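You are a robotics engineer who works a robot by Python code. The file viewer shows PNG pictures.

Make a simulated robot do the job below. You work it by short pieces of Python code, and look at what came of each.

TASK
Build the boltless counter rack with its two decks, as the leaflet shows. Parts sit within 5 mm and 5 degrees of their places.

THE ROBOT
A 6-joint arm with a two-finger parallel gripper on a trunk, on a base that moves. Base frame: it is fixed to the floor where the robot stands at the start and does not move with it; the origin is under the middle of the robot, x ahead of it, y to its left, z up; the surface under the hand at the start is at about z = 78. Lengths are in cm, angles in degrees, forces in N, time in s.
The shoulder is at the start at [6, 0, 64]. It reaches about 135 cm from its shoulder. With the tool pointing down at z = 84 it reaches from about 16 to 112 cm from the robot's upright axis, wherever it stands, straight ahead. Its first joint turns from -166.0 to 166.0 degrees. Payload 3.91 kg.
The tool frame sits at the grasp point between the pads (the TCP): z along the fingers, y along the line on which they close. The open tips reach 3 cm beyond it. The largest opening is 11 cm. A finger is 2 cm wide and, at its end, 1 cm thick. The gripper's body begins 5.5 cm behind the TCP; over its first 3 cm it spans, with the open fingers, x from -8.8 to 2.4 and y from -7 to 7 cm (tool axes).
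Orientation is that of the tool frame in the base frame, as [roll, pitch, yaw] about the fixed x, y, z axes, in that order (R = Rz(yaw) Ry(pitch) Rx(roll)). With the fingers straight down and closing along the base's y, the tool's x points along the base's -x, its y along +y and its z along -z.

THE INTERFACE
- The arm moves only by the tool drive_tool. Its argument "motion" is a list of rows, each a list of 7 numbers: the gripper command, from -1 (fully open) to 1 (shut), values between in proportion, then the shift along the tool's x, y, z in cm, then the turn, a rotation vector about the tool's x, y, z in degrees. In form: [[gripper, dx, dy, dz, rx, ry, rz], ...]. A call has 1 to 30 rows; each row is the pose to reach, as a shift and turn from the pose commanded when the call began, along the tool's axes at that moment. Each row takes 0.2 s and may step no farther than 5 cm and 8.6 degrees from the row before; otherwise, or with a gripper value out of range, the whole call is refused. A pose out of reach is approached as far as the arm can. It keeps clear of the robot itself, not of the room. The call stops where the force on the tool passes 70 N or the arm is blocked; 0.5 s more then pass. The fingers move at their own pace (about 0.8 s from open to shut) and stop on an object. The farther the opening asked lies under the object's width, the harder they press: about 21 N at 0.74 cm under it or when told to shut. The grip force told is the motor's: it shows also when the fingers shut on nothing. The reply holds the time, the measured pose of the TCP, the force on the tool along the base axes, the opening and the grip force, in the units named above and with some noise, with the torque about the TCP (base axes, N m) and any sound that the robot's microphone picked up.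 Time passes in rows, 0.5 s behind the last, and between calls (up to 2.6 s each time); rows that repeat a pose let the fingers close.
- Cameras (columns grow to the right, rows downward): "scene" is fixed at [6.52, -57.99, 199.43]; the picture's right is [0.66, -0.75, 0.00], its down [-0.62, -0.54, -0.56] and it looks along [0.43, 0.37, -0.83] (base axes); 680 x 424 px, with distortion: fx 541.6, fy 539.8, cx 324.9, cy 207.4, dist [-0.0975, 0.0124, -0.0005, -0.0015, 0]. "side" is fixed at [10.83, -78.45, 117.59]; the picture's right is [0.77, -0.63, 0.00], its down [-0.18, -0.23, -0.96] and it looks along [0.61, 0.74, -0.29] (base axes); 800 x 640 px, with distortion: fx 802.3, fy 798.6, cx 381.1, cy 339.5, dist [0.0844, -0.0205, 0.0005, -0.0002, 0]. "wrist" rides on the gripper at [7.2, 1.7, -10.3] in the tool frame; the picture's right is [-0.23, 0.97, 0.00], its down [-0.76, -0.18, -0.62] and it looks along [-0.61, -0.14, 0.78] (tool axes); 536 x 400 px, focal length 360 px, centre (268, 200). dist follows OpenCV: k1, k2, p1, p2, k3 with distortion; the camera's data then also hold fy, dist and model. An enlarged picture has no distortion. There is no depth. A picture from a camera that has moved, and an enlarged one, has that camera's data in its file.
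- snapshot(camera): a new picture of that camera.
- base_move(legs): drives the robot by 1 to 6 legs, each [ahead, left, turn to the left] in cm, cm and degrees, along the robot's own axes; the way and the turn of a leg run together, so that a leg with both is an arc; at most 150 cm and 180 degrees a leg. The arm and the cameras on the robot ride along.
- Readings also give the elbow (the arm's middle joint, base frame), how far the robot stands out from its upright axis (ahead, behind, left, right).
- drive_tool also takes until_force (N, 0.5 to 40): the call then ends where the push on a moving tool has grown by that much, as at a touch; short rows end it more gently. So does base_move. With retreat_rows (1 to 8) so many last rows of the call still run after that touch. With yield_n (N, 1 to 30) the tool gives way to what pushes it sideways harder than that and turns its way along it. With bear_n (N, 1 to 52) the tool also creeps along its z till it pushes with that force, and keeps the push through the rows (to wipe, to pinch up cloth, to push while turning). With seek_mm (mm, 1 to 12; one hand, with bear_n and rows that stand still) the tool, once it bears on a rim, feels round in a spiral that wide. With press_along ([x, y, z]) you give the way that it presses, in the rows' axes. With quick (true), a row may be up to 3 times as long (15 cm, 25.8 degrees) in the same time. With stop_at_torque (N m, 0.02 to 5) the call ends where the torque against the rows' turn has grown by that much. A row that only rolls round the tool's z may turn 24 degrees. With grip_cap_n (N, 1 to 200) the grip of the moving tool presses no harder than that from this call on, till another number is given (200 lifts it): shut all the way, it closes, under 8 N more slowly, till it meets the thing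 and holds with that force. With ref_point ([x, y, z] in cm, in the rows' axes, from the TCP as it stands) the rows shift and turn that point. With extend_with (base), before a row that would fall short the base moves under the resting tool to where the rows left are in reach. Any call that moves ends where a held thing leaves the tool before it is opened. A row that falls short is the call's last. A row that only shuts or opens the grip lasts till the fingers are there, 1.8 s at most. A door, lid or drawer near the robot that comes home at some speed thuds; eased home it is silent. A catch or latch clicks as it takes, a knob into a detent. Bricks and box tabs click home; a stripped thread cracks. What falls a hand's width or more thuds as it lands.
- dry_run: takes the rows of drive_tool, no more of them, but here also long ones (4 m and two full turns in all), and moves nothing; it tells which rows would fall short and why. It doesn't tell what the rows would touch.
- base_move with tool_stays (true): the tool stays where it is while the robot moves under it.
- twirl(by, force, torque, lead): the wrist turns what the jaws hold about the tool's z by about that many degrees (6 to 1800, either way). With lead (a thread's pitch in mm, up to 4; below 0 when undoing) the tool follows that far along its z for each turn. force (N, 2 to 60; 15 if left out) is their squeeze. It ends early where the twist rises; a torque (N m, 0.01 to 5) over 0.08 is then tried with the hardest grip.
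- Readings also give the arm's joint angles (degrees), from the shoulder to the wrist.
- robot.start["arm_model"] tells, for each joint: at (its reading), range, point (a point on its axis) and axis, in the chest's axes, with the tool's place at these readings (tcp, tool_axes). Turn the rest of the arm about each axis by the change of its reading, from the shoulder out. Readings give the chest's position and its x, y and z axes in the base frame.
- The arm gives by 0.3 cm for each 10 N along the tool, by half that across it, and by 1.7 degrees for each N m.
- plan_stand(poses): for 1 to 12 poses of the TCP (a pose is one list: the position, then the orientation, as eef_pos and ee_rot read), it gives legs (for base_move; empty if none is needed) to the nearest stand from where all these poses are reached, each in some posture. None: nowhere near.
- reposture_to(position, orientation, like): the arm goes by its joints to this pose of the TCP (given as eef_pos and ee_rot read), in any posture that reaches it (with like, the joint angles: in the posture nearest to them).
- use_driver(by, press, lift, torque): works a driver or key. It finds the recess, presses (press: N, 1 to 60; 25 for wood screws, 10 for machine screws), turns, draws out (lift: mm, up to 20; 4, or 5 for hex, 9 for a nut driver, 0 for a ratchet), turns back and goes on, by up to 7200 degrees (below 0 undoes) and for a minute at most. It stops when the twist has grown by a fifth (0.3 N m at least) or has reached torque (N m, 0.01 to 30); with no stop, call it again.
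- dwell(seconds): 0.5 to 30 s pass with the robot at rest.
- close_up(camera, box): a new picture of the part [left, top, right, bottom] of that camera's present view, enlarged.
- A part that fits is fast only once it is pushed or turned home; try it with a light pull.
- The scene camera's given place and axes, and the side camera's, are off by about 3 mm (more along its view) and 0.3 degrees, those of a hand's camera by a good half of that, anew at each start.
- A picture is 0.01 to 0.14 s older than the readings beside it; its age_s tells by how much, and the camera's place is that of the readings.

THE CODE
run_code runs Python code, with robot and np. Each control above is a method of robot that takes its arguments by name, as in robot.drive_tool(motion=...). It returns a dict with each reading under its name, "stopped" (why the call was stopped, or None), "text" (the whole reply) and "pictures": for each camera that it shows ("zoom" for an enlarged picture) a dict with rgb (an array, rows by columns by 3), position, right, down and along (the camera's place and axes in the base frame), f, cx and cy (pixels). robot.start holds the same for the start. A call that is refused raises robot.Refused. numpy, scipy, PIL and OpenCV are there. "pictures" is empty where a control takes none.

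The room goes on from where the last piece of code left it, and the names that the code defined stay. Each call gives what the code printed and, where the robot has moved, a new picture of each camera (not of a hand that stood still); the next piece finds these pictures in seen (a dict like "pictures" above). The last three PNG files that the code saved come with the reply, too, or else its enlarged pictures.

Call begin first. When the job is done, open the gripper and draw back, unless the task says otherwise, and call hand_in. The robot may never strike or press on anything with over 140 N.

Request:
begin()

```text
The code runs in /workdir/runs/start0.
clock: 0.0
eef_pos: [57.55, 14.59, 112.56]
ee_rot: [-180.0, 0.1, 179.9]
ft_force: [-0.8, -1.3, -0.7]
moment: [0.01, -0.01, -0.01]
gripper_width: 11.0
grip_force: 0.1
joint angles: [-15.9, -5.2, 0.0, 89.7, 0.0, 95.4, 15.9]
elbow: [5.14, -0.18, 123.57]
robot x, y, heading: [0.28, 0.29, 0.0]
stands out: [70.3, 30.5, 30.5, 30.5]
chest position: [6.17, -0.01, 64.02]
chest axes: [[1.0, 0.0, -0.0025], [0.0, 1.0, -0.0004], [0.0025, 0.0004, 1.0]]
at 0 s; pictures: scene, wrist, side
```

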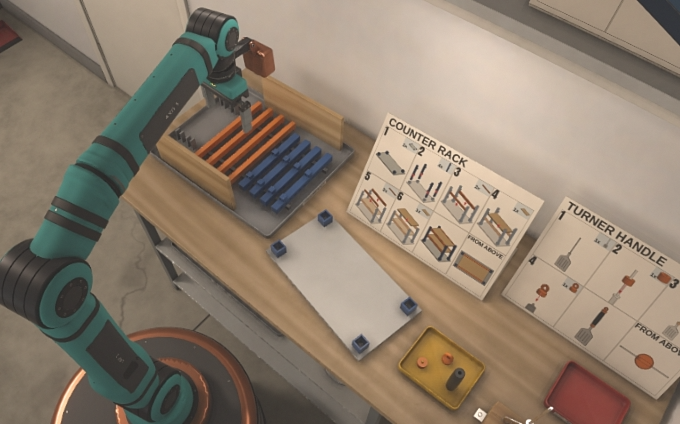

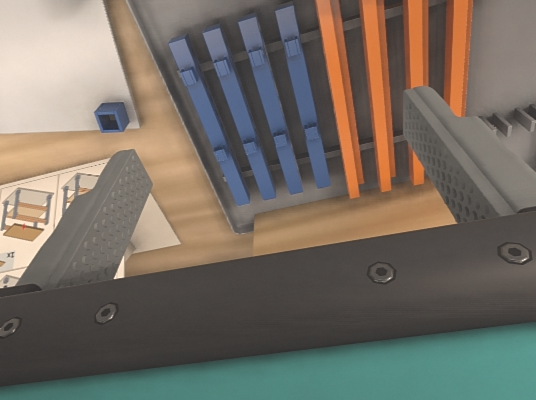

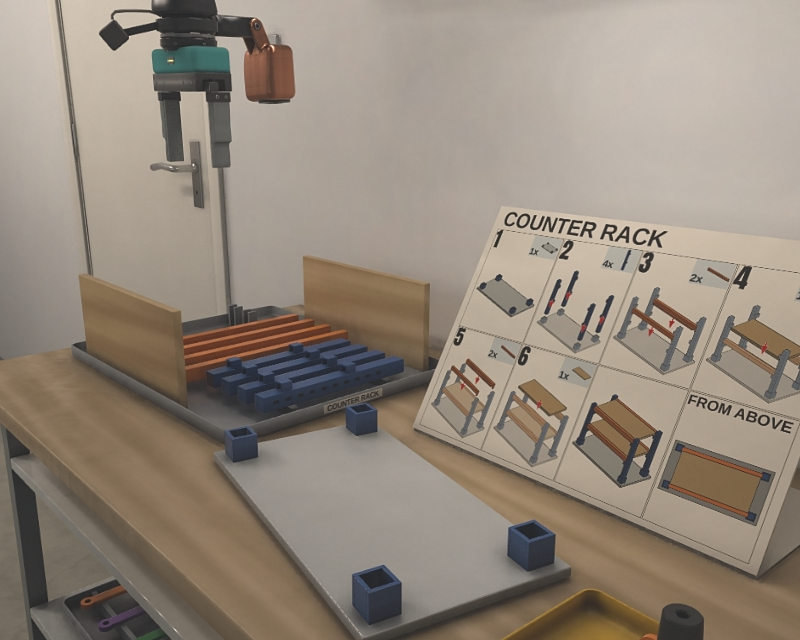

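```python
from PIL import Image
import cv2
print(robot.start.keys())
print(robot.start['arm_model'])
for k,v in robot.start['pictures'].items():
    print(k,{a:(b if a!='rgb' else b.shape) for a,b in v.items()})
r=robot.close_up(camera='side',box=[420,200,640,380])
r=robot.close_up(camera='side',box=[600,230,800,410])
r=robot.close_up(camera='side',box=[410,310,630,490])
```

```text
dict_keys(['stopped', 'text', 'clock', 'eef_pos', 'ee_rot', 'ft_force', 'moment', 'gripper_width', 'grip_force', 'joint angles', 'elbow', 'robot x, y, heading', 'stands out', 'chest position', 'chest axes', 'pictures', 'arm_model'])
{'at': [-15.86, -5.18, 0.0, 89.68, -0.03, 95.4, 15.87], 'range': [[-164.0, 164.0], [-84.0, 118.0], [0.0, 0.0], [2.0, 147.0], [-164.0, 164.0], [-115.0, 115.0], [-172.0, 172.0]], 'point': [[-0.12, -0.02, -14.93], [-0.16, -0.03, 0.07], [-1.75, -0.47, 17.77], [-1.03, -0.26, 59.52], [15.3, 4.38, 65.84], [50.92, 14.5, 69.5], [50.95, 14.5, 62.5]], 'axis': [[0.0025, 0.0004, -1.0], [-0.2733, 0.9619, -0.0003], [0.0, 0.0, 0.0], [-0.2733, 0.9619, -0.0003], [0.9573, 0.272, 0.0984], [-0.2732, 0.9619, -0.0008], [0.0043, 0.0004, -1.0]], 'slides': [False, False, False, False, False, False, False], 'tcp': [51.01, 14.51, 49.0], 'tool_axes': [[-1.0, 0.0003, -0.0043], [0.0003, 1.0, 0.0004], [0.0043, 0.0004, -1.0]]}
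scene {'position': array([  6.52, -57.99, 199.43]), 'right': array([ 0.6558, -0.7549,  0.    ]), 'down': array([-0.6231, -0.5413, -0.5645]), 'along': array([ 0.4262,  0.3702, -0.8254]), 'f': 541.6, 'cx': 324.9, 'cy': 207.4, 'fy': 539.8, 'dist': array([-0.0975,  0.0124, -0.0005, -0.0015,  0.    ]), 'model': 'radial', 'age_s': 0.032, 'rgb': (424, 680, 3)}
wrist {'position': array([ 50.41,  16.24, 122.97]), 'right': array([2.270e-01, 9.739e-01, 9.000e-04]), 'down': array([ 0.7618, -0.1781,  0.6229]), 'along': array([ 0.6067, -0.1408, -0.7823]), 'f': 360.5, 'cx': 268.0, 'cy': 200.0, 'age_s': 0.046, 'rgb': (400, 536, 3)}
side {'position': array([ 10.83, -78.45, 117.59]), 'right': array([ 0.7737, -0.6335,  0.    ]), 'down': array([-0.1844, -0.2252, -0.9567]), 'along': array([ 0.6061,  0.7402, -0.291 ]), 'f': 802.3, 'cx': 381.1, 'cy': 339.5, 'fy': 798.6, 'dist': array([ 0.0844, -0.0205,  0.0005, -0.0002,  0.    ]), 'model': 'radial', 'age_s': 0.046, 'rgb': (640, 800, 3)}
at 0 s; pictures: 002_zoom.png, 003_zoom.png, 004_zoom.png
```

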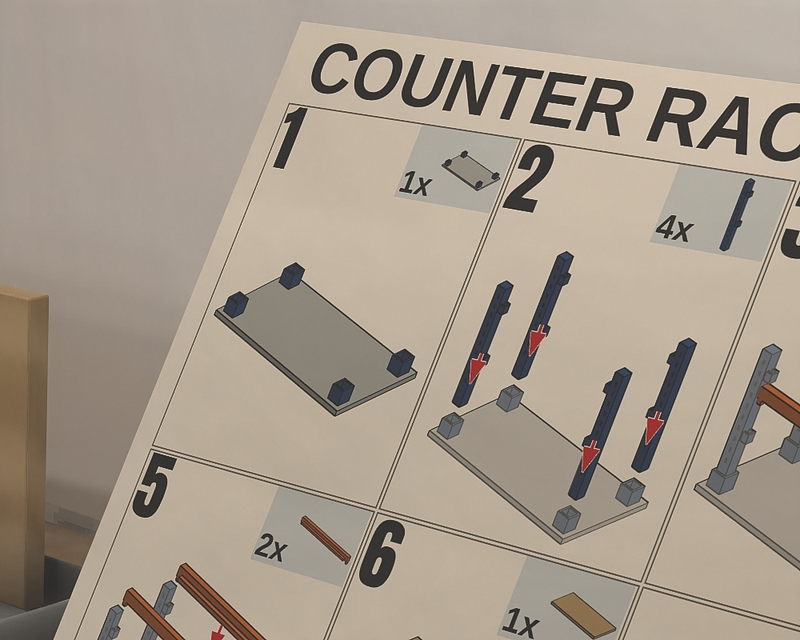

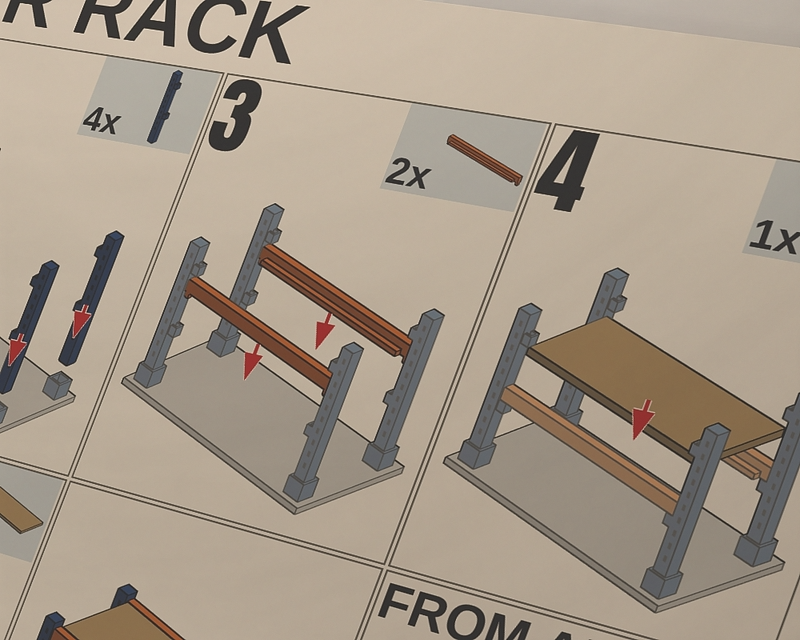

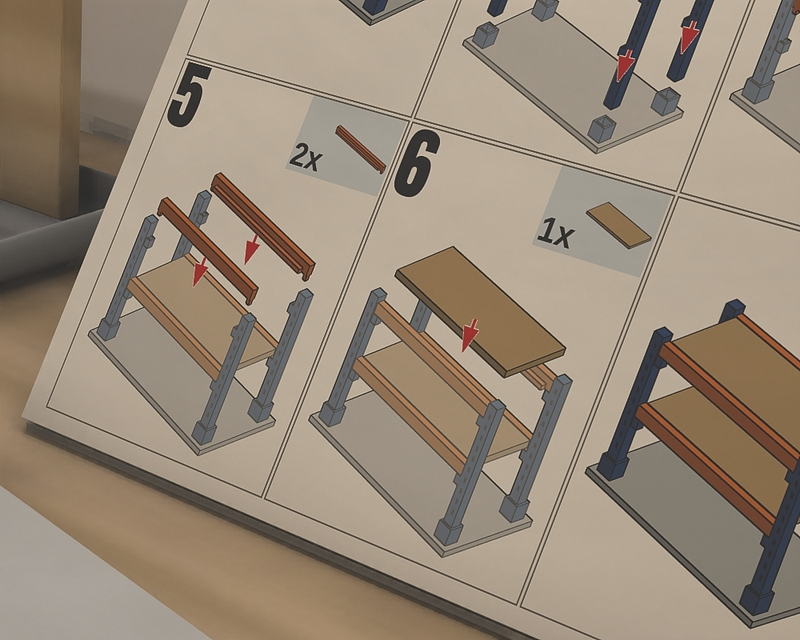

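```python
r=robot.close_up(camera='side',box=[555,380,680,500])
r=robot.close_up(camera='side',box=[650,390,800,540])
r=robot.close_up(camera='side',box=[605,270,715,380])
```

```text
at 0 s; pictures: 005_zoom.png, 006_zoom.png, 007_zoom.png
```

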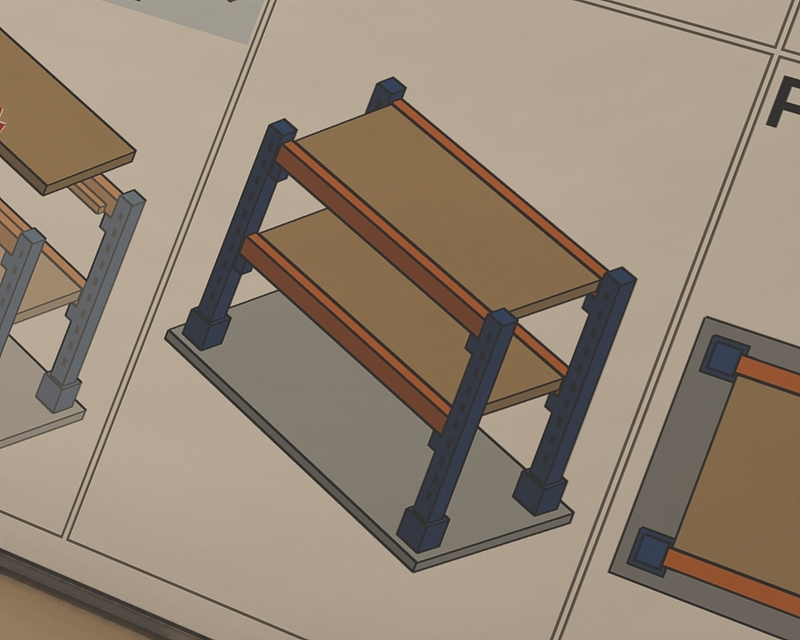

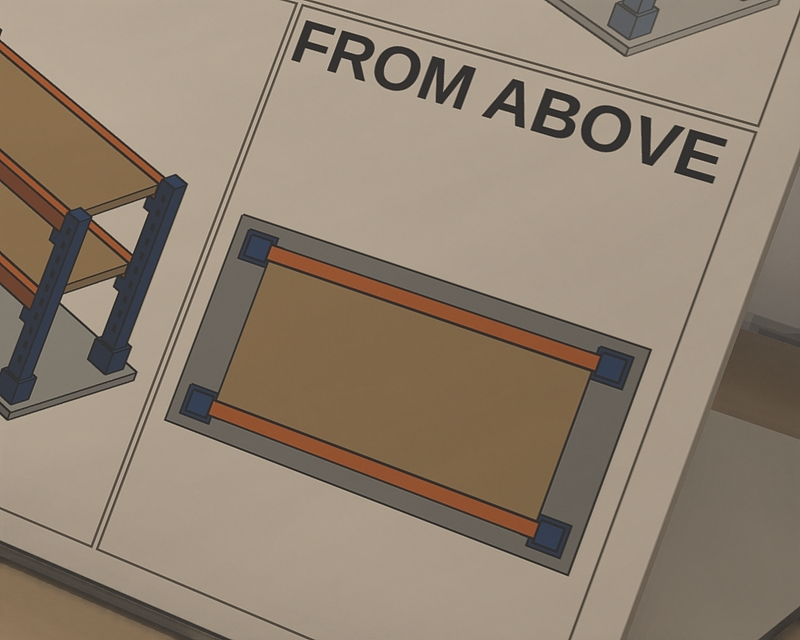

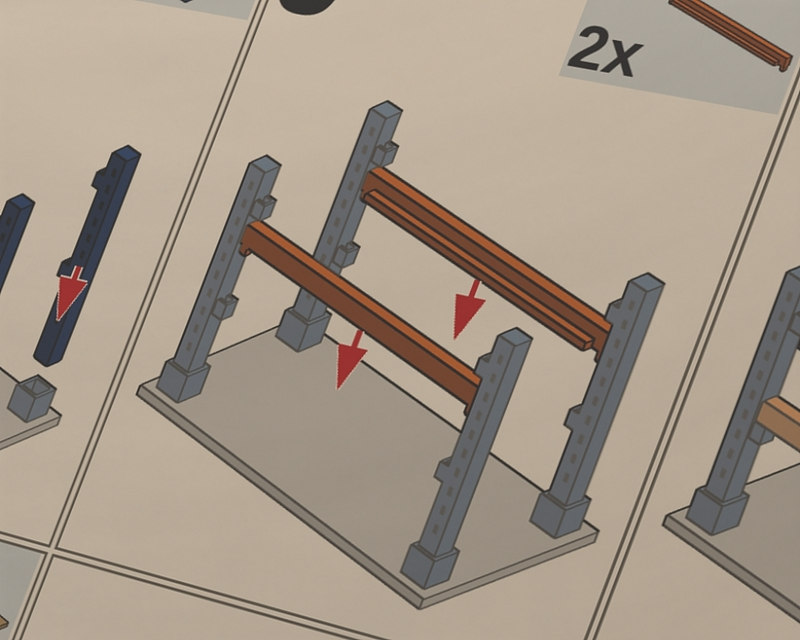

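```python
r=robot.close_up(camera='side',box=[170,290,420,440])
r=robot.close_up(camera='scene',box=[150,70,370,240])
r=robot.close_up(camera='wrist',box=[150,0,400,230])
```

```text
at 0 s; pictures: 008_zoom.png, 009_zoom.png, 010_zoom.png
```

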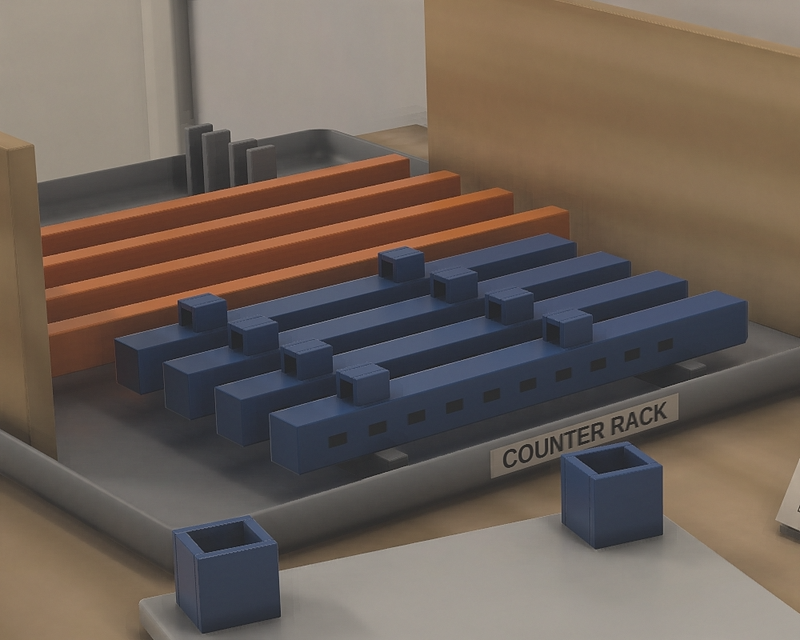

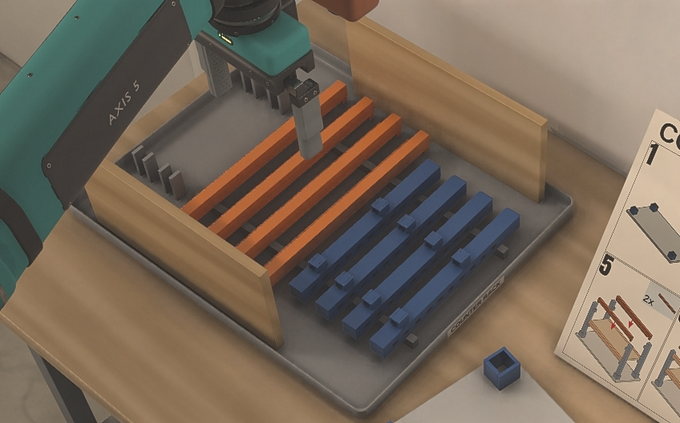

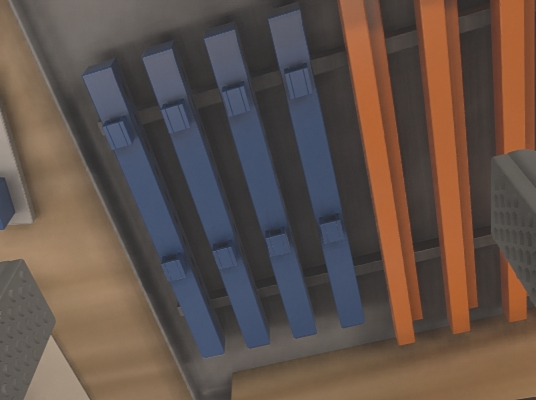

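```python
from scipy.spatial.transform import Rotation as Rot
from scipy.optimize import least_squares
np.set_printoptions(precision=3,suppress=True)
def camK(c):
    return np.array([[c['f'],0,c['cx']],[0,c.get('fy',c['f']),c['cy']],[0,0,1.]]), np.array(c.get('dist',np.zeros(5)),float)
def camR(c): return np.array([c['right'],c['down'],c['along']],float)
def ray(c,uv):
    K,d=camK(c)
    p=cv2.undistortPoints(np.array(uv,float).reshape(1,1,2),K,d)[0,0]
    v=camR(c).T@np.array([p[0],p[1],1.]); return np.array(c['position'],float),v/np.linalg.norm(v)
def proj(c,P):
    K,d=camK(c); P=np.atleast_2d(np.array(P,float))
    Q=(P-np.array(c['position']))@camR(c).T
    return cv2.projectPoints(Q,np.zeros(3),np.zeros(3),K,d)[0][:,0,:]
def onz(c,uv,z):
    o,v=ray(c,uv); return o+v*(z-o[2])/v[2]
def tri(*obs):
    A=np.zeros((3,3));b=np.zeros(3);rs=[ray(c,uv) for c,uv in obs]
    for o,v in rs:
        M=np.eye(3)-np.outer(v,v);A+=M;b+=M@o
    P=np.linalg.solve(A,b)
    return P,[round(float(np.linalg.norm(np.cross(P-o,v))),2) for o,v in rs]
Z={}
def zoom(name,cam,box):
    r=robot.close_up(camera=cam,box=box); Z[name]=r['pictures']['zoom']; return Z[name]
S0=robot.start['pictures']
z=zoom('grip','side',[80,0,320,190])
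print({a:b for a,b in z.items() if a!='rgb'})
z=zoom('plate_scene','scene',[255,200,435,370])
z=zoom('plate_side','side',[200,380,600,640])
```

```text
{'position': array([ 10.83, -78.45, 117.59]), 'right': array([ 0.774, -0.633,  0.   ]), 'down': array([-0.184, -0.225, -0.957]), 'along': array([ 0.606,  0.74 , -0.291]), 'f': 2711.4, 'cx': 1003.4, 'cy': 1138.3, 'age_s': 0.046}
at 0 s; pictures: 011_zoom.png, 012_zoom.png, 013_zoom.png
```

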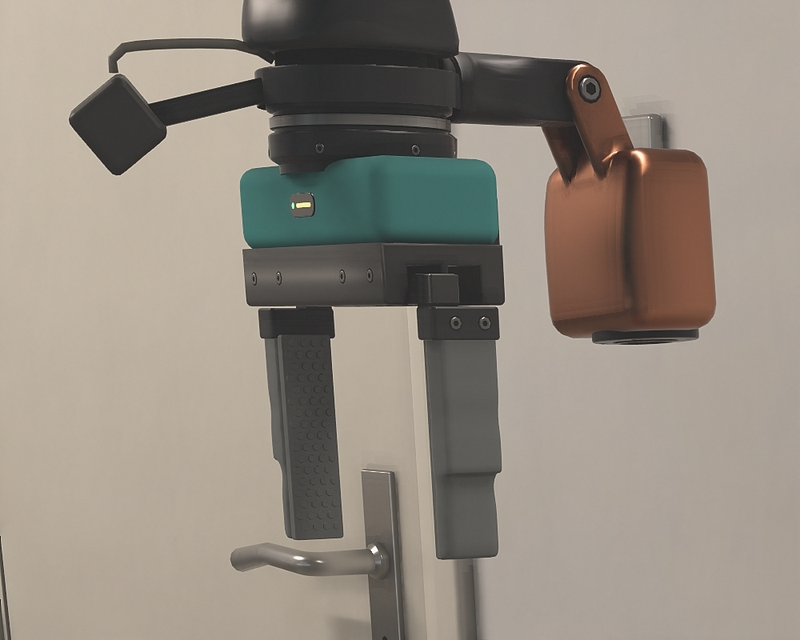

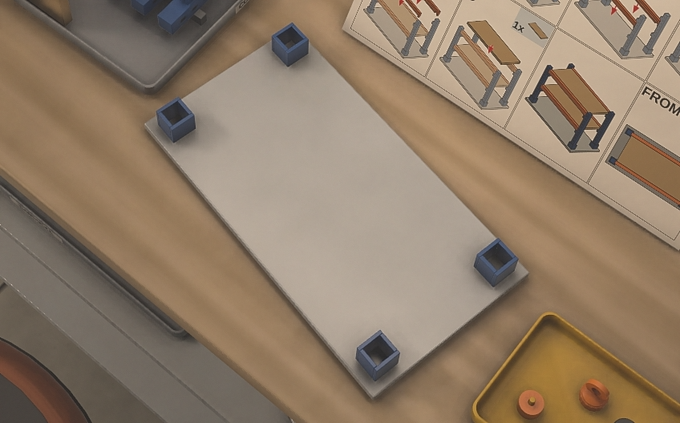

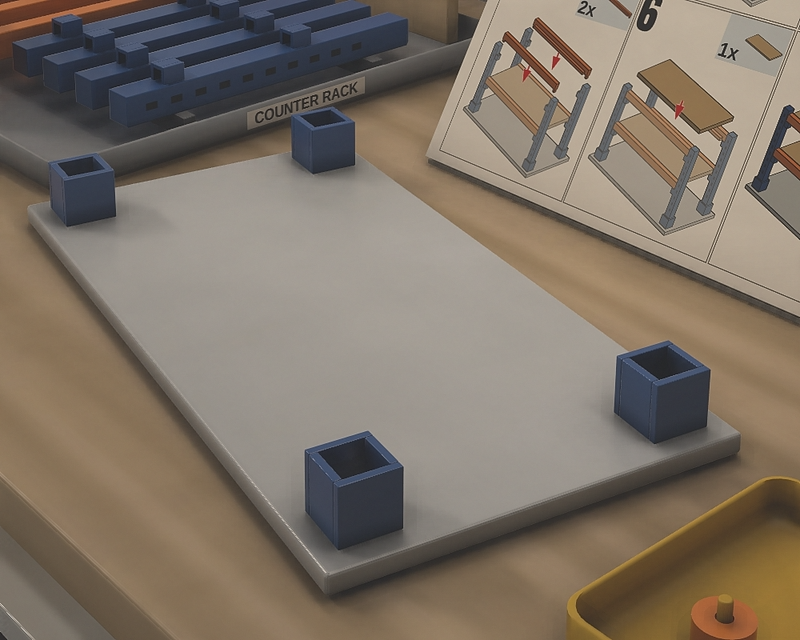

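```python
a=Z['plate_scene'];b=Z['plate_side']
for n,(p,q) in dict(A=((175,113),(82,163)),B=((290,38),(323,116)),C=((496,255),(663,357)),D=((377,348),(354,452))).items():
    print(n,tri((a,p),(b,q)))
print('corners')
for p,q in [((145,123),(27,206)),((528,271),(741,433)),((374,395),(329,574))]:
    print(tri((a,p),(b,q)))
za=zoom('tray_scene','scene',[150,70,370,240]); zb=zoom('tray_side','side',[60,240,440,450])
zc=zoom('tray_scene2','scene',[225,125,345,220])
```

```text
A (array([51.077, -4.106, 81.557]), [0.33, 0.33])
B (array([65.809, -7.014, 81.547]), [0.36, 0.36])
C (array([ 59.907, -38.412,  81.557]), [0.41, 0.41])
D (array([ 45.214, -35.454,  81.423]), [0.31, 0.31])
corners
(array([49.199, -1.091, 78.436]), [0.21, 0.21])
(array([ 62.008, -41.237,  78.355]), [0.39, 0.39])
(array([ 42.481, -37.429,  78.279]), [0.24, 0.24])
at 0 s; pictures: 014_zoom.png, 015_zoom.png, 016_zoom.png
```

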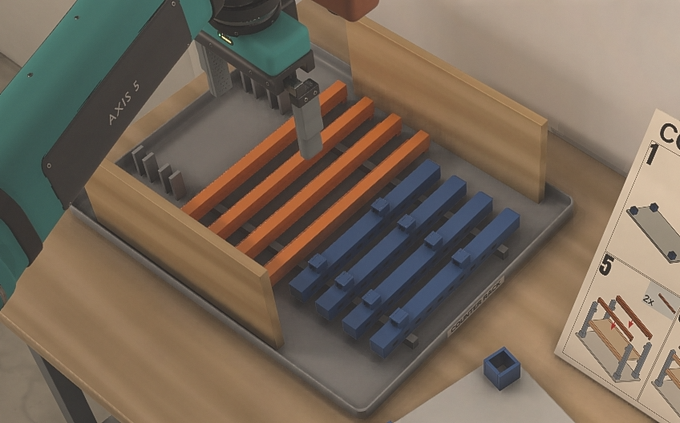

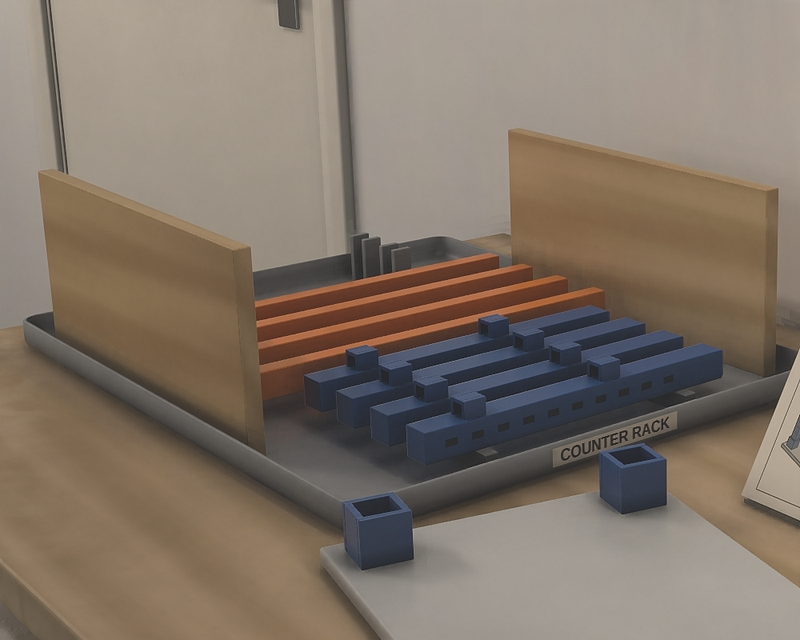

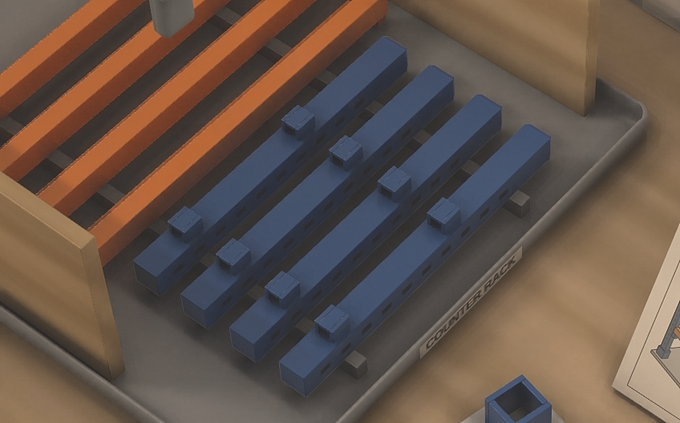

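```python
a=Z['tray_scene'];b=Z['tray_side'];c=Z['tray_scene2']
print('near deck top -y end corners',tri((a,(262,273)),(b,(232,252))),tri((a,(268,267)),(b,(250,247))))
print('near deck bottom',tri((a,(283,343)),(b,(266,450))))
print('far deck top -y', tri((a,(542,124)),(b,(766,191))),tri((a,(548,119)),(b,(778,188))))
print('far deck bottom', tri((a,(539,203)),(b,(764,376))))
print('post1 near top corner(-y)',tri((c,(303,378)),(b,(422,435))), ' (+y)',tri((c,(279,360)),(b,(407,424))))
print('post1 far top corner(-y)',tri((c,(550,138)),(b,(723,349))))
print('post1 near bottom corner(-y)',tri((c,(306,398)),(b,(424,465))))
print('post4 near top corner(-y)',tri((c,(156,279)),(b,(317,383))))
print('post4 far top corner(-y)',tri((c,(407,49)),(b,(609,313))))
for p,q in [((429,137),(604,292)),((400,120),(568,280)),((372,103),(532,269)),((346,87),(499,258))]:
    print('beam far top', tri((a,p),(b,q)))
```

```text
near deck top -y end corners (array([52.916, 14.856, 91.032]), [0.04, 0.04]) (array([53.939, 14.844, 91.143]), [0.17, 0.17])
near deck bottom (array([53.589, 14.502, 78.162]), [0.4, 0.4])
far deck top -y (array([87.995,  6.373, 91.109]), [0.32, 0.32]) (array([88.994,  6.293, 91.183]), [0.35, 0.35])
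far deck bottom (array([87.951,  6.298, 77.69 ]), [0.37, 0.37])
post1 near top corner(-y) (array([58.907,  4.189, 80.989]), [0.23, 0.23])  (+y) (array([58.934,  6.096, 81.097]), [0.31, 0.31])
post1 far top corner(-y) (array([82.8  ,  4.925, 81.122]), [0.43, 0.43])
post1 near bottom corner(-y) (array([58.803,  3.99 , 79.164]), [0.25, 0.25])
post4 near top corner(-y) (array([58.258, 16.008, 81.156]), [0.27, 0.27])
post4 far top corner(-y) (array([82.529, 17.229, 80.819]), [0.35, 0.35])
beam far top (array([85.062, 21.316, 81.005]), [0.43, 0.43])
beam far top (array([84.932, 25.927, 80.938]), [0.51, 0.51])
beam far top (array([84.802, 30.609, 80.84 ]), [0.49, 0.49])
beam far top (array([84.613, 34.988, 80.865]), [0.46, 0.46])
at 0 s; pictures: none, as the robot has not moved
```

```python
for i in range(4):
    r=robot.dwell(seconds=0.5); print(r['eef_pos'],r['ee_rot'],r['ft_force'],r['moment'],r['gripper_width'])
print(r.keys())
z=zoom('grip_scene','scene',[170,5,300,140])
z=zoom('grip','side',[80,0,320,190])
```

```text
[57.59, 14.57, 112.54] [-179.9, 0.0, 179.9] [-1.2, 0.9, -1.0] [-0.01, 0.02, -0.03] 11.0
[57.59, 14.57, 112.54] [-179.9, 0.0, 179.9] [0.5, 0.3, 0.0] [-0.05, 0.0, -0.03] 11.0
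[57.59, 14.57, 112.54] [-179.9, 0.0, 179.9] [-0.6, -0.5, -0.2] [0.0, 0.01, -0.01] 11.0
[57.59, 14.57, 112.54] [-179.9, 0.0, 179.9] [0.4, 0.2, 0.8] [-0.04, -0.02, -0.01] 11.0
dict_keys(['stopped', 'text', 'clock', 'eef_pos', 'ee_rot', 'ft_force', 'mean force', 'moment', 'gripper_width', 'grip_force', 'joint angles', 'elbow', 'robot x, y, heading', 'stands out', 'chest position', 'chest axes', 'pictures'])
at 2 s; pictures: scene, wrist, side, 021_zoom.png, 022_zoom.png
```

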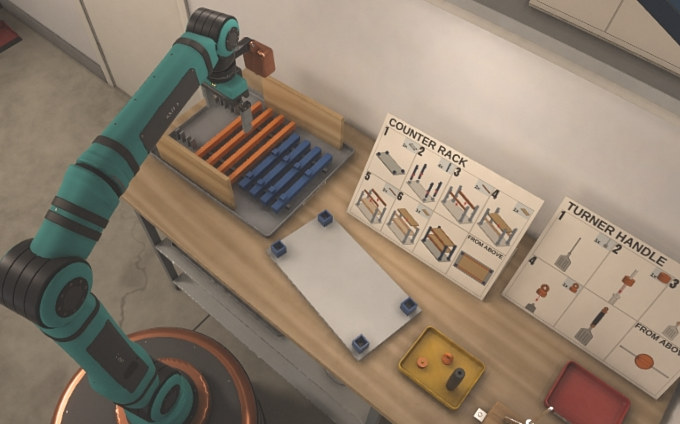

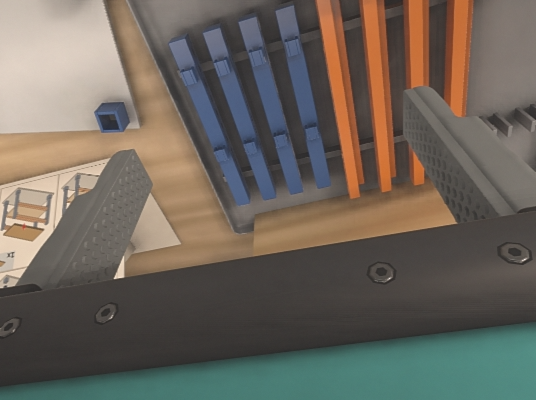

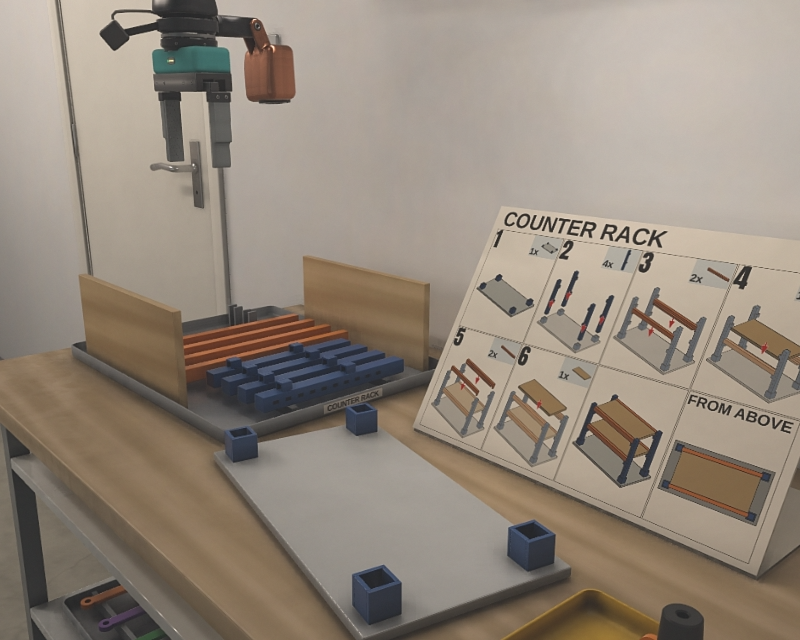

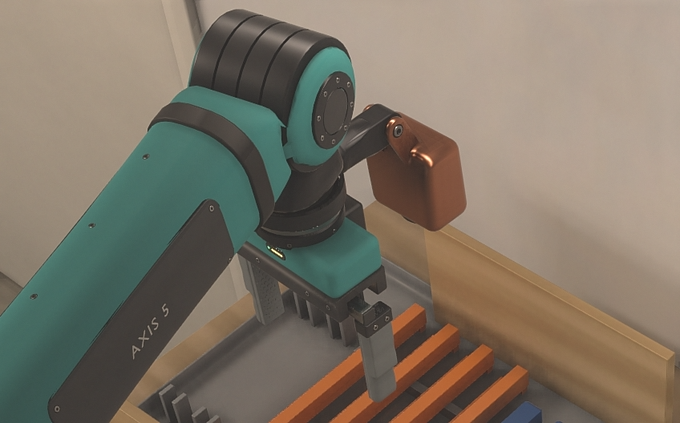

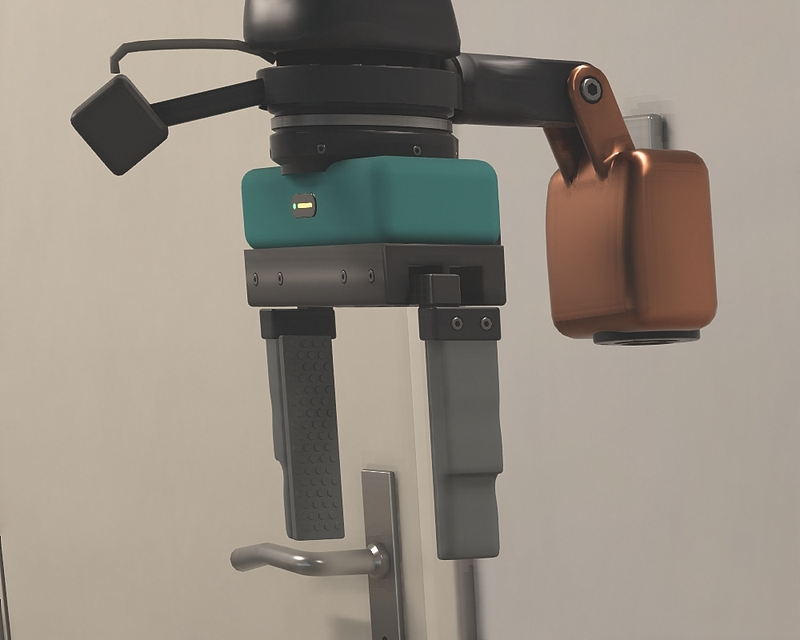

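```python
def RofE(e): return Rot.from_euler('xyz',e,degrees=True).as_matrix()
def EofR(R): return Rot.from_matrix(R).as_euler('xyz',degrees=True)
P=np.array(r['eef_pos']);R=RofE(r['ee_rot'])
a=Z['grip_scene'];b=Z['grip']
for n,p,q in [('pivot',(398,130),(591,89)),('box near top',(424,160),(642,155)),('box far top',(458,146),(700,153)),('box near bot',(438,226),(645,330)),('box far bot',(466,203),(716,322)),('tip',(374,401),(438,558)),('tip2',(396,388),(498,556)),('screw',(375,324),(457,323)),('screw2',(386,318),(486,323))]:
    X,e=tri((a,p),(b,q)); print(n,X,e,'tool',R.T@(X-P))
```

```text
pivot [ 66.448  13.778 125.451] [0.24, 0.24] tool [ -8.859  -0.8   -12.91 ]
box near top [ 67.428  12.323 123.112] [0.41, 0.41] tool [ -9.842  -2.248 -10.568]
box far top [ 69.711  11.513 123.26 ] [0.18, 0.18] tool [-12.126  -3.055 -10.715]
box near bot [ 67.531  12.201 116.979] [0.13, 0.13] tool [-9.945 -2.359 -4.435]
box far bot [ 70.541  12.11  117.244] [0.23, 0.23] tool [-12.955  -2.446  -4.699]
tip [ 56.736   9.109 109.371] [0.14, 0.14] tool [ 0.844 -5.457  3.179]
tip2 [ 58.818   8.798 109.331] [0.24, 0.24] tool [-1.238 -5.764  3.219]
screw [ 57.476   8.297 117.249] [0.21, 0.21] tool [ 0.103 -6.281 -4.698]
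screw2 [ 58.437   8.124 117.239] [0.26, 0.26] tool [-0.858 -6.452 -4.688]
at 2 s; pictures: none, as the robot has not moved
```

```python
sc=S0['scene'];sd=S0['side']
print('leaflet TL',tri((sc,(387,113)),(sd,(502,206))))
print('leaflet BL',tri((sc,(347,210)),(sd,(414,427))))
print('leaflet BR',tri((sc,(482,299)),(sd,(757,573))))
print('leaflet TR approx',onz(sc,(543,201),103))
print('2nd leaflet',onz(sc,(567,197),103),onz(sc,(502,295),78.5))
print('yellow tray',onz(sc,(430,327),79.5),onz(sc,(399,368),79.5),onz(sc,(485,365),79.5),onz(sc,(456,408),79.5))
print('tray corners',onz(sc,(268,236),79.8),onz(sc,(354,150),79.8))
print('table edge',onz(sc,(125,198),77.6),onz(sc,(380,412),77.6))

AM=robot.start['arm_model']
def fk(q,chest=None):
    T=np.eye(4);pts=[]
    for i in range(7):
        p=np.array(AM['point'][i]);pts.append(T[:3,:3]@p+T[:3,3])
        ax=np.array(AM['axis'][i])
        if np.linalg.norm(ax)<.5: continue
        Ri=Rot.from_rotvec(ax/np.linalg.norm(ax)*np.radians(q[i]-AM['at'][i])).as_matrix()
        Ti=np.eye(4);Ti[:3,:3]=Ri;Ti[:3,3]=p-Ri@p;T=T@Ti
    tcp=T[:3,:3]@np.array(AM['tcp'])+T[:3,3];Rt=T[:3,:3]@np.array(AM['tool_axes']).T
    C=np.array(robot.start['chest axes']).T;c0=np.array(robot.start['chest position'])
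    return C@tcp+c0,C@Rt,[C@p+c0 for p in pts]
def ik(p,R,q0):
    idx=[0,1,3,4,5,6]
    def f(x):
        q=np.zeros(7);q[idx]=x;t,Rt,_=fk(q)
        return np.r_[t-p,30*Rot.from_matrix(Rt.T@R).as_rotvec()]
    s=least_squares(f,np.array(q0,float)[idx]);q=np.zeros(7);q[idx]=s.x
    return q,np.linalg.norm(s.fun)
L=r; G=[-1.0]
def cur(): return np.array(L['eef_pos'],float),RofE(L['ee_rot'])
def show(r,tag=''):
    print(tag,'p',r['eef_pos'],'e',r['ee_rot'],'F',r.get('mean force',r['ft_force']),'M',r['moment'],'w',r['gripper_width'],'g',r['grip_force'],'q',r['joint angles'],('STOP '+str(r['stopped'])) if r['stopped'] else '')
    for line in r['text'].split('\n'):
        if any(w in line.lower() for w in ('sound','click','thud','short','heard','seek','felt','sank','sunk')): print('   >>',line)
def drive(rows,**kw):
    global L
    L=robot.drive_tool(motion=[[float(x) for x in row] for row in rows],**kw); G[0]=rows[-1][0]; return L
def plan(p1,R1,step=3.0,astep=6.0,p0=None,R0=None):
    if p0 is None: p0,R0=cur()
    d=np.array(p1,float)-p0; rv=Rot.from_matrix(R0.T@R1).as_rotvec()
    n=int(max(1,np.ceil(np.linalg.norm(d)/step),np.ceil(np.degrees(np.linalg.norm(rv))/astep)))
    return [(p0+d*k/n,R0@Rot.from_rotvec(rv*k/n).as_matrix()) for k in range(1,n+1)]
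def rows_of(poses,g,p0,R0):
    return [[g,*(R0.T@(p-p0)),*np.degrees(Rot.from_matrix(R0.T@R).as_rotvec())] for p,R in poses]
def follow(poses,g=None,**kw):
    g=G[0] if g is None else g
    p0,R0=cur()
    for i in range(0,len(poses),28):
        ch=poses[i:i+28]
        r=drive(rows_of(ch,g,p0,R0),**kw)
        if r['stopped']: show(r,'!!'); return r
        p0,R0=ch[-1]
    return r
def go(p1,R1=None,g=None,step=3.0,astep=6.0,fix=1,quiet=False,**kw):
    if R1 is None: R1=cur()[1]
    r=follow(plan(p1,R1,step,astep),g,**kw)
    for k in range(fix):
        if r['stopped']: break
        p,R=cur()
        e=np.linalg.norm(p-p1);ea=np.degrees(Rot.from_matrix(R.T@R1).magnitude())
        if e>1.5 or ea>3: print('far off',e,ea);break
        if e>0.04 or ea>0.15: r=follow(plan(p1,R1,step,astep),g)
    if not quiet and not r['stopped']: show(r)
    return r
def gw(w): return float(np.clip(1-2*w/11.0,-1,1))
def grip(g,n=2,**kw):
    r=drive([[g,0,0,0,0,0,0]]*n,**kw); show(r,'grip'); return r
def Rz(a): return Rot.from_euler('z',a,degrees=True).as_matrix()
def Ry(a): return Rot.from_euler('y',a,degrees=True).as_matrix()
def Rx(a): return Rot.from_euler('x',a,degrees=True).as_matrix()
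RD=np.diag([-1.,1,-1])
print(fk(r['joint angles'])[0])
```

```text
leaflet TL (array([ 87.163,  -8.617, 104.088]), [0.48, 0.48])
leaflet BL (array([73.011, -8.58 , 77.547]), [0.3, 0.3])
leaflet BR (array([ 74.192, -51.065,  77.967]), [0.44, 0.44])
leaflet TR approx [ 89.277 -50.08  103.   ]
2nd leaflet [ 93.922 -53.751 103.   ] [ 77.792 -53.98   78.5  ]
yellow tray [ 58.864 -45.245  79.5  ] [ 46.227 -45.615  79.5  ] [ 59.46  -60.205  79.5  ] [ 47.125 -60.535  79.5  ]
tray corners [51.861  0.873 79.8  ] [89.033  2.538 79.8  ]
table edge [35.238 40.854 77.6  ] [ 36.206 -48.241  77.6  ]
[ 57.395  14.499 112.888]
at 2 s; pictures: none, as the robot has not moved
```

```python
V={}
def look(name,cam,P,half):
    c={'wrist':None}.get(cam,S0.get(cam))
    if cam=='wrist': c=wcam()
    uv=proj(c,P)[0]; d=(np.array(P)-c['position'])@c['along']
    H,W=S0[cam]['rgb'].shape[:2]
    h=max(half*c['f']/d,H/12); w=h*W/H
    w=min(w,W/2);h=min(h,H/2)
    u=np.clip(uv[0],w,W-w);v=np.clip(uv[1],h,H-h)
    z=zoom(name,cam,[int(u-w),int(v-h),int(u+w),int(v+h)])
    z['cam']=cam;z['p'],z['R']=cur(); V[name]=z; return z
def snap(name,cam):
    r=robot.snapshot(camera=cam); z=r['pictures'][cam]; z['cam']=cam; z['p'],z['R']=cur(); V[name]=z; return z
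w0=S0['wrist'];p0_=np.array(robot.start['eef_pos']);R0_=RofE(robot.start['ee_rot'])
WC_t=R0_.T@(w0['position']-p0_); WC_R=camR(w0)@R0_
print(WC_t,WC_R)
def wcam(p=None,R=None):
    if p is None: p,R=cur()
    M=WC_R@R.T
    return dict(position=p+R@WC_t,right=M[0],down=M[1],along=M[2],f=360.5,cx=268.,cy=200.)
SK=dict(A=np.array([51.08,-4.1,81.5]),B=np.array([65.8,-7.0,81.5]),C=np.array([59.9,-38.4,81.5]),D=np.array([45.2,-35.45,81.5]))
go([50,-5,112],RD)
go([50,-5,98],Rz(-10)@RD)
print(L['pictures'].keys())
snap('w1','wrist');look('w1A','wrist',SK['A']-[0,0,1],3);look('w1B','wrist',SK['B']-[0,0,1],3)
```

```text
[  7.125   1.638 -10.422] [[-0.225  0.974 -0.001]
 [-0.763 -0.177 -0.622]
 [-0.606 -0.14   0.783]]
 p [50.07, -4.91, 112.11] e [-180.0, 0.0, 179.9] F [0.2, -0.3, -0.3] M [0.03, -0.01, -0.01] w 11.0 g 0.1 q [6.4, -14.0, 0.0, 98.2, 0.0, 95.8, -6.3] 
 p [50.01, -5.05, 98.0] e [179.7, -0.4, 169.8] F [-0.8, -0.1, -0.3] M [0.0, -0.01, -0.01] w 11.0 g 0.0 q [6.7, -14.7, 0.0, 113.6, 0.3, 81.3, 3.5] 
dict_keys([])
at 8 s; pictures: scene, wrist, side, 029_zoom.png, 030_zoom.png
```

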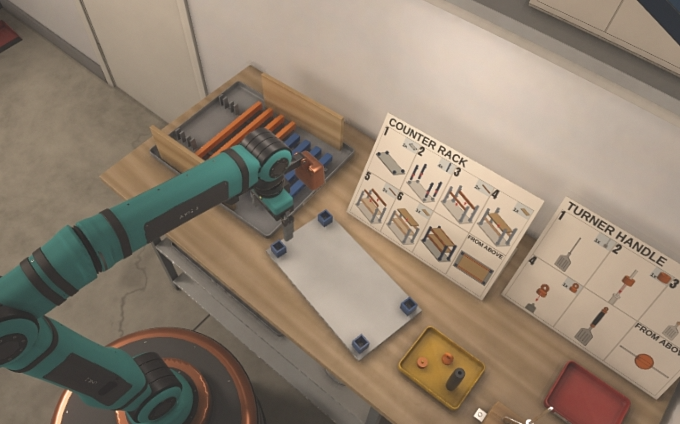

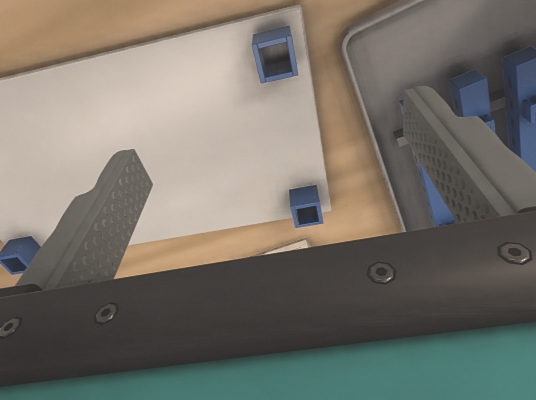

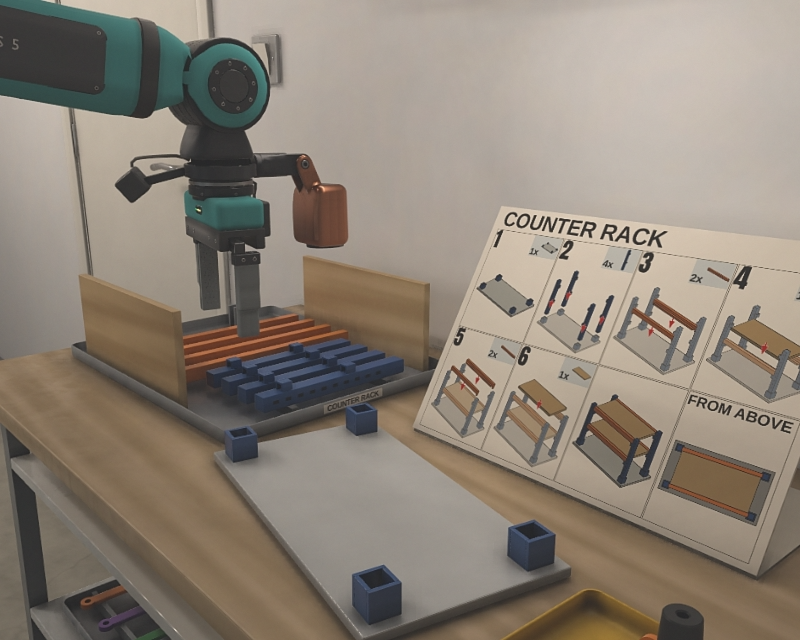

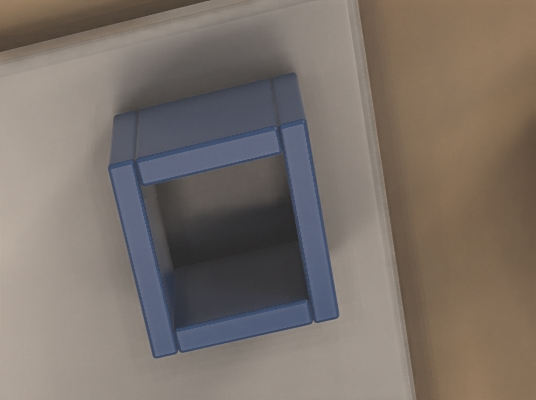

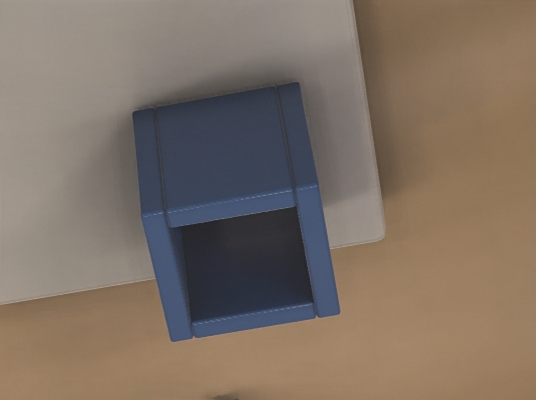

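```python
def rel(z):
    return z['R'].T@(z['position']-z['p']), np.degrees(Rot.from_matrix((camR(z)@z['R']).T@WC_R).as_rotvec())
for n in ['w1','w1A','w1B']: print(n,V[n]['position'],V[n]['along'].tolist(),rel(V[n]))
print(robot.snapshot(camera='wrist')['text'])
for i in range(3):
    r=drive([[-1,0,0,0,0,0,0]]); show(r); z=snap('t','wrist'); print(z['position'],z['along'].tolist(),rel(z))
print(fk(r['joint angles'])[0],EofR(fk(r['joint angles'])[1]))
```

```text
w1 [ 43.27  -2.18 108.31] [0.5675, -0.2431, -0.7867] (array([  7.214,   1.685, -10.251]), array([ 0.134, -0.127,  0.128]))
w1A [ 43.27  -2.18 108.31] [0.5675, -0.2431, -0.7867] (array([  7.214,   1.685, -10.251]), array([ 0.134, -0.127,  0.128]))
w1B [ 43.27  -2.18 108.31] [0.5675, -0.2431, -0.7867] (array([  7.214,   1.685, -10.251]), array([ 0.134, -0.127,  0.128]))
taken
 p [49.9, -4.89, 98.03] e [179.8, -0.4, 169.9] F [-0.03, -0.3, -0.17] M [0.01, -0.01, -0.01] w 11.0 g 0.0 q [6.6, -14.8, 0.0, 113.6, 0.2, 81.4, 3.4] 
[ 43.27  -2.09 108.44] [0.5693, -0.2429, -0.7854] (array([  7.091,   1.63 , -10.355]), array([ 0.123, -0.224,  0.062]))
 p [49.9, -4.89, 98.03] e [179.8, -0.4, 169.9] F [-0.11, 0.09, -0.01] M [-0.02, 0.01, 0.0] w 11.0 g 0.0 q [6.6, -14.8, 0.0, 113.6, 0.2, 81.4, 3.4] 
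[ 43.27  -2.09 108.45] [0.5693, -0.2429, -0.7854] (array([  7.091,   1.63 , -10.365]), array([ 0.125, -0.226,  0.056]))
 p [49.9, -4.89, 98.03] e [179.8, -0.4, 169.9] F [0.31, -0.09, -0.39] M [0.02, -0.02, -0.01] w 11.0 g 0.0 q [6.6, -14.8, 0.0, 113.6, 0.2, 81.4, 3.4] 
[ 43.27  -2.09 108.44] [0.5693, -0.2429, -0.7854] (array([  7.091,   1.63 , -10.355]), array([ 0.125, -0.226,  0.059]))
[49.768 -5.032 98.275] [179.814  -0.212 169.966]
at 9 s; pictures: scene, wrist, side
```

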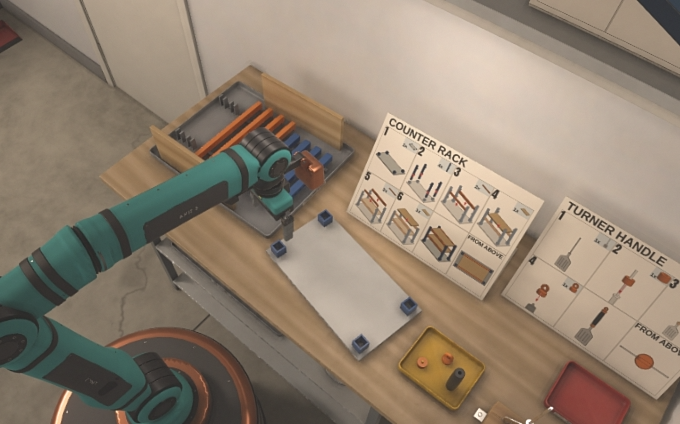

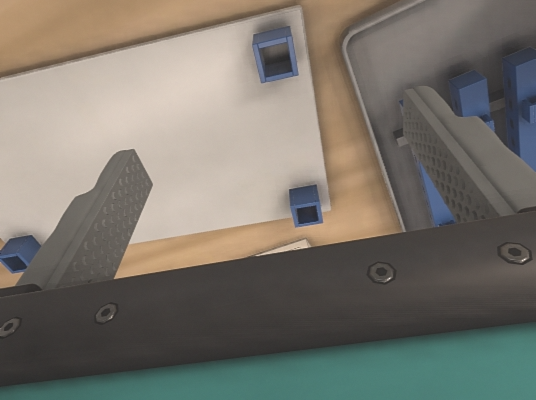

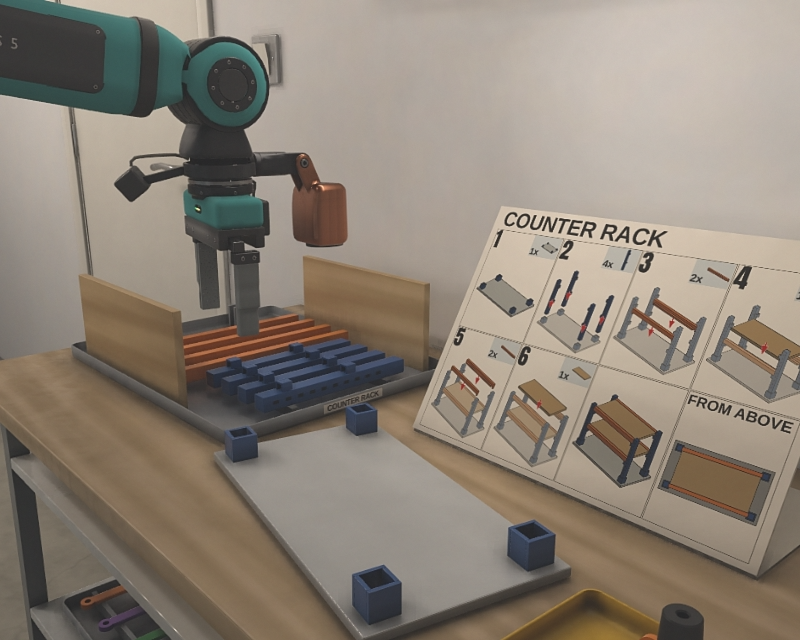

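```python
LOG=[]
def settle(t=0.8):
    global L
    L=robot.dwell(seconds=t)
    z=robot.snapshot(camera='wrist')['pictures']['wrist']; z['p'],z['R']=cur(); z['cam']='wrist'; z['q']=L['joint angles']
    LOG.append({k:v for k,v in z.items() if k!='rgb'}); return z
def visible(P,m=25):
    uv=proj(wcam(),P)[0]
    return m<uv[0]<536-m and m<uv[1]<290-uv[0]*0.13-m
def views(tag):
    V[tag]=settle()
    out=[]
    for k in SK:
        if visible(SK[k]-[0,0,1]): look(tag+k,'wrist',SK[k]-[0,0,1],3); out.append(k)
    print(tag,out,rel(V[tag]))
for k in ['w1','w1A','w1B','t']: V.pop(k)
views('v1')
go([43,-5,92],Rz(-10)@RD,fix=0); views('v2')
go([47,-20,100],Rz(-10)@RD,fix=0); views('v3')
go([41,-36,96],Rz(-10)@RD,fix=0); views('v4')
go([54,-37,96],Rz(-10)@RD,fix=0); views('v5')
```

```text
v1 ['A', 'B', 'C'] (array([  7.091,   1.63 , -10.355]), array([ 0.125, -0.228,  0.058]))
 p [43.21, -5.1, 91.95] e [-180.0, 0.1, 169.9] F [-0.8, -1.1, 0.4] M [0.0, -0.03, 0.02] w 11.0 g 0.1 q [7.8, -20.9, 0.0, 124.6, -0.1, 76.2, 2.3] 
v2 ['A'] (array([  7.132,   1.777, -10.34 ]), array([ 0.216, -0.107,  0.05 ]))
 p [47.02, -20.01, 100.14] e [179.9, 0.0, 169.9] F [-0.7, 0.1, -0.6] M [-0.01, 0.0, 0.04] w 11.0 g 0.1 q [26.1, -13.7, 0.0, 110.5, 0.0, 83.0, -16.1] 
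v3 ['B', 'C', 'D'] (array([  7.196,   1.623, -10.23 ]), array([ 0.12 , -0.103,  0.032]))
 p [41.12, -36.12, 95.96] e [-180.0, 0.4, 170.4] F [-0.2, 0.7, 0.2] M [-0.01, 0.01, 0.01] w 11.0 g 0.1 q [46.0, -8.8, 0.0, 110.6, 0.3, 77.8, -36.5] 
v4 ['D'] (array([  7.126,   1.706, -10.313]), array([ 0.097, -0.155,  0.107]))
 p [53.94, -36.84, 95.99] e [-179.9, -0.3, 169.9] F [-0.3, -0.6, 0.0] M [-0.02, -0.01, -0.01] w 11.0 g 0.0 q [37.6, 1.0, 0.0, 100.5, -0.1, 78.6, -27.5] 
v5 ['C'] (array([  7.136,   1.539, -10.385]), array([-0.02 , -0.136,  0.179]))
at 19 s; pictures: scene, wrist, side, 054_zoom.png, 058_zoom.png, 062_zoom.png
```

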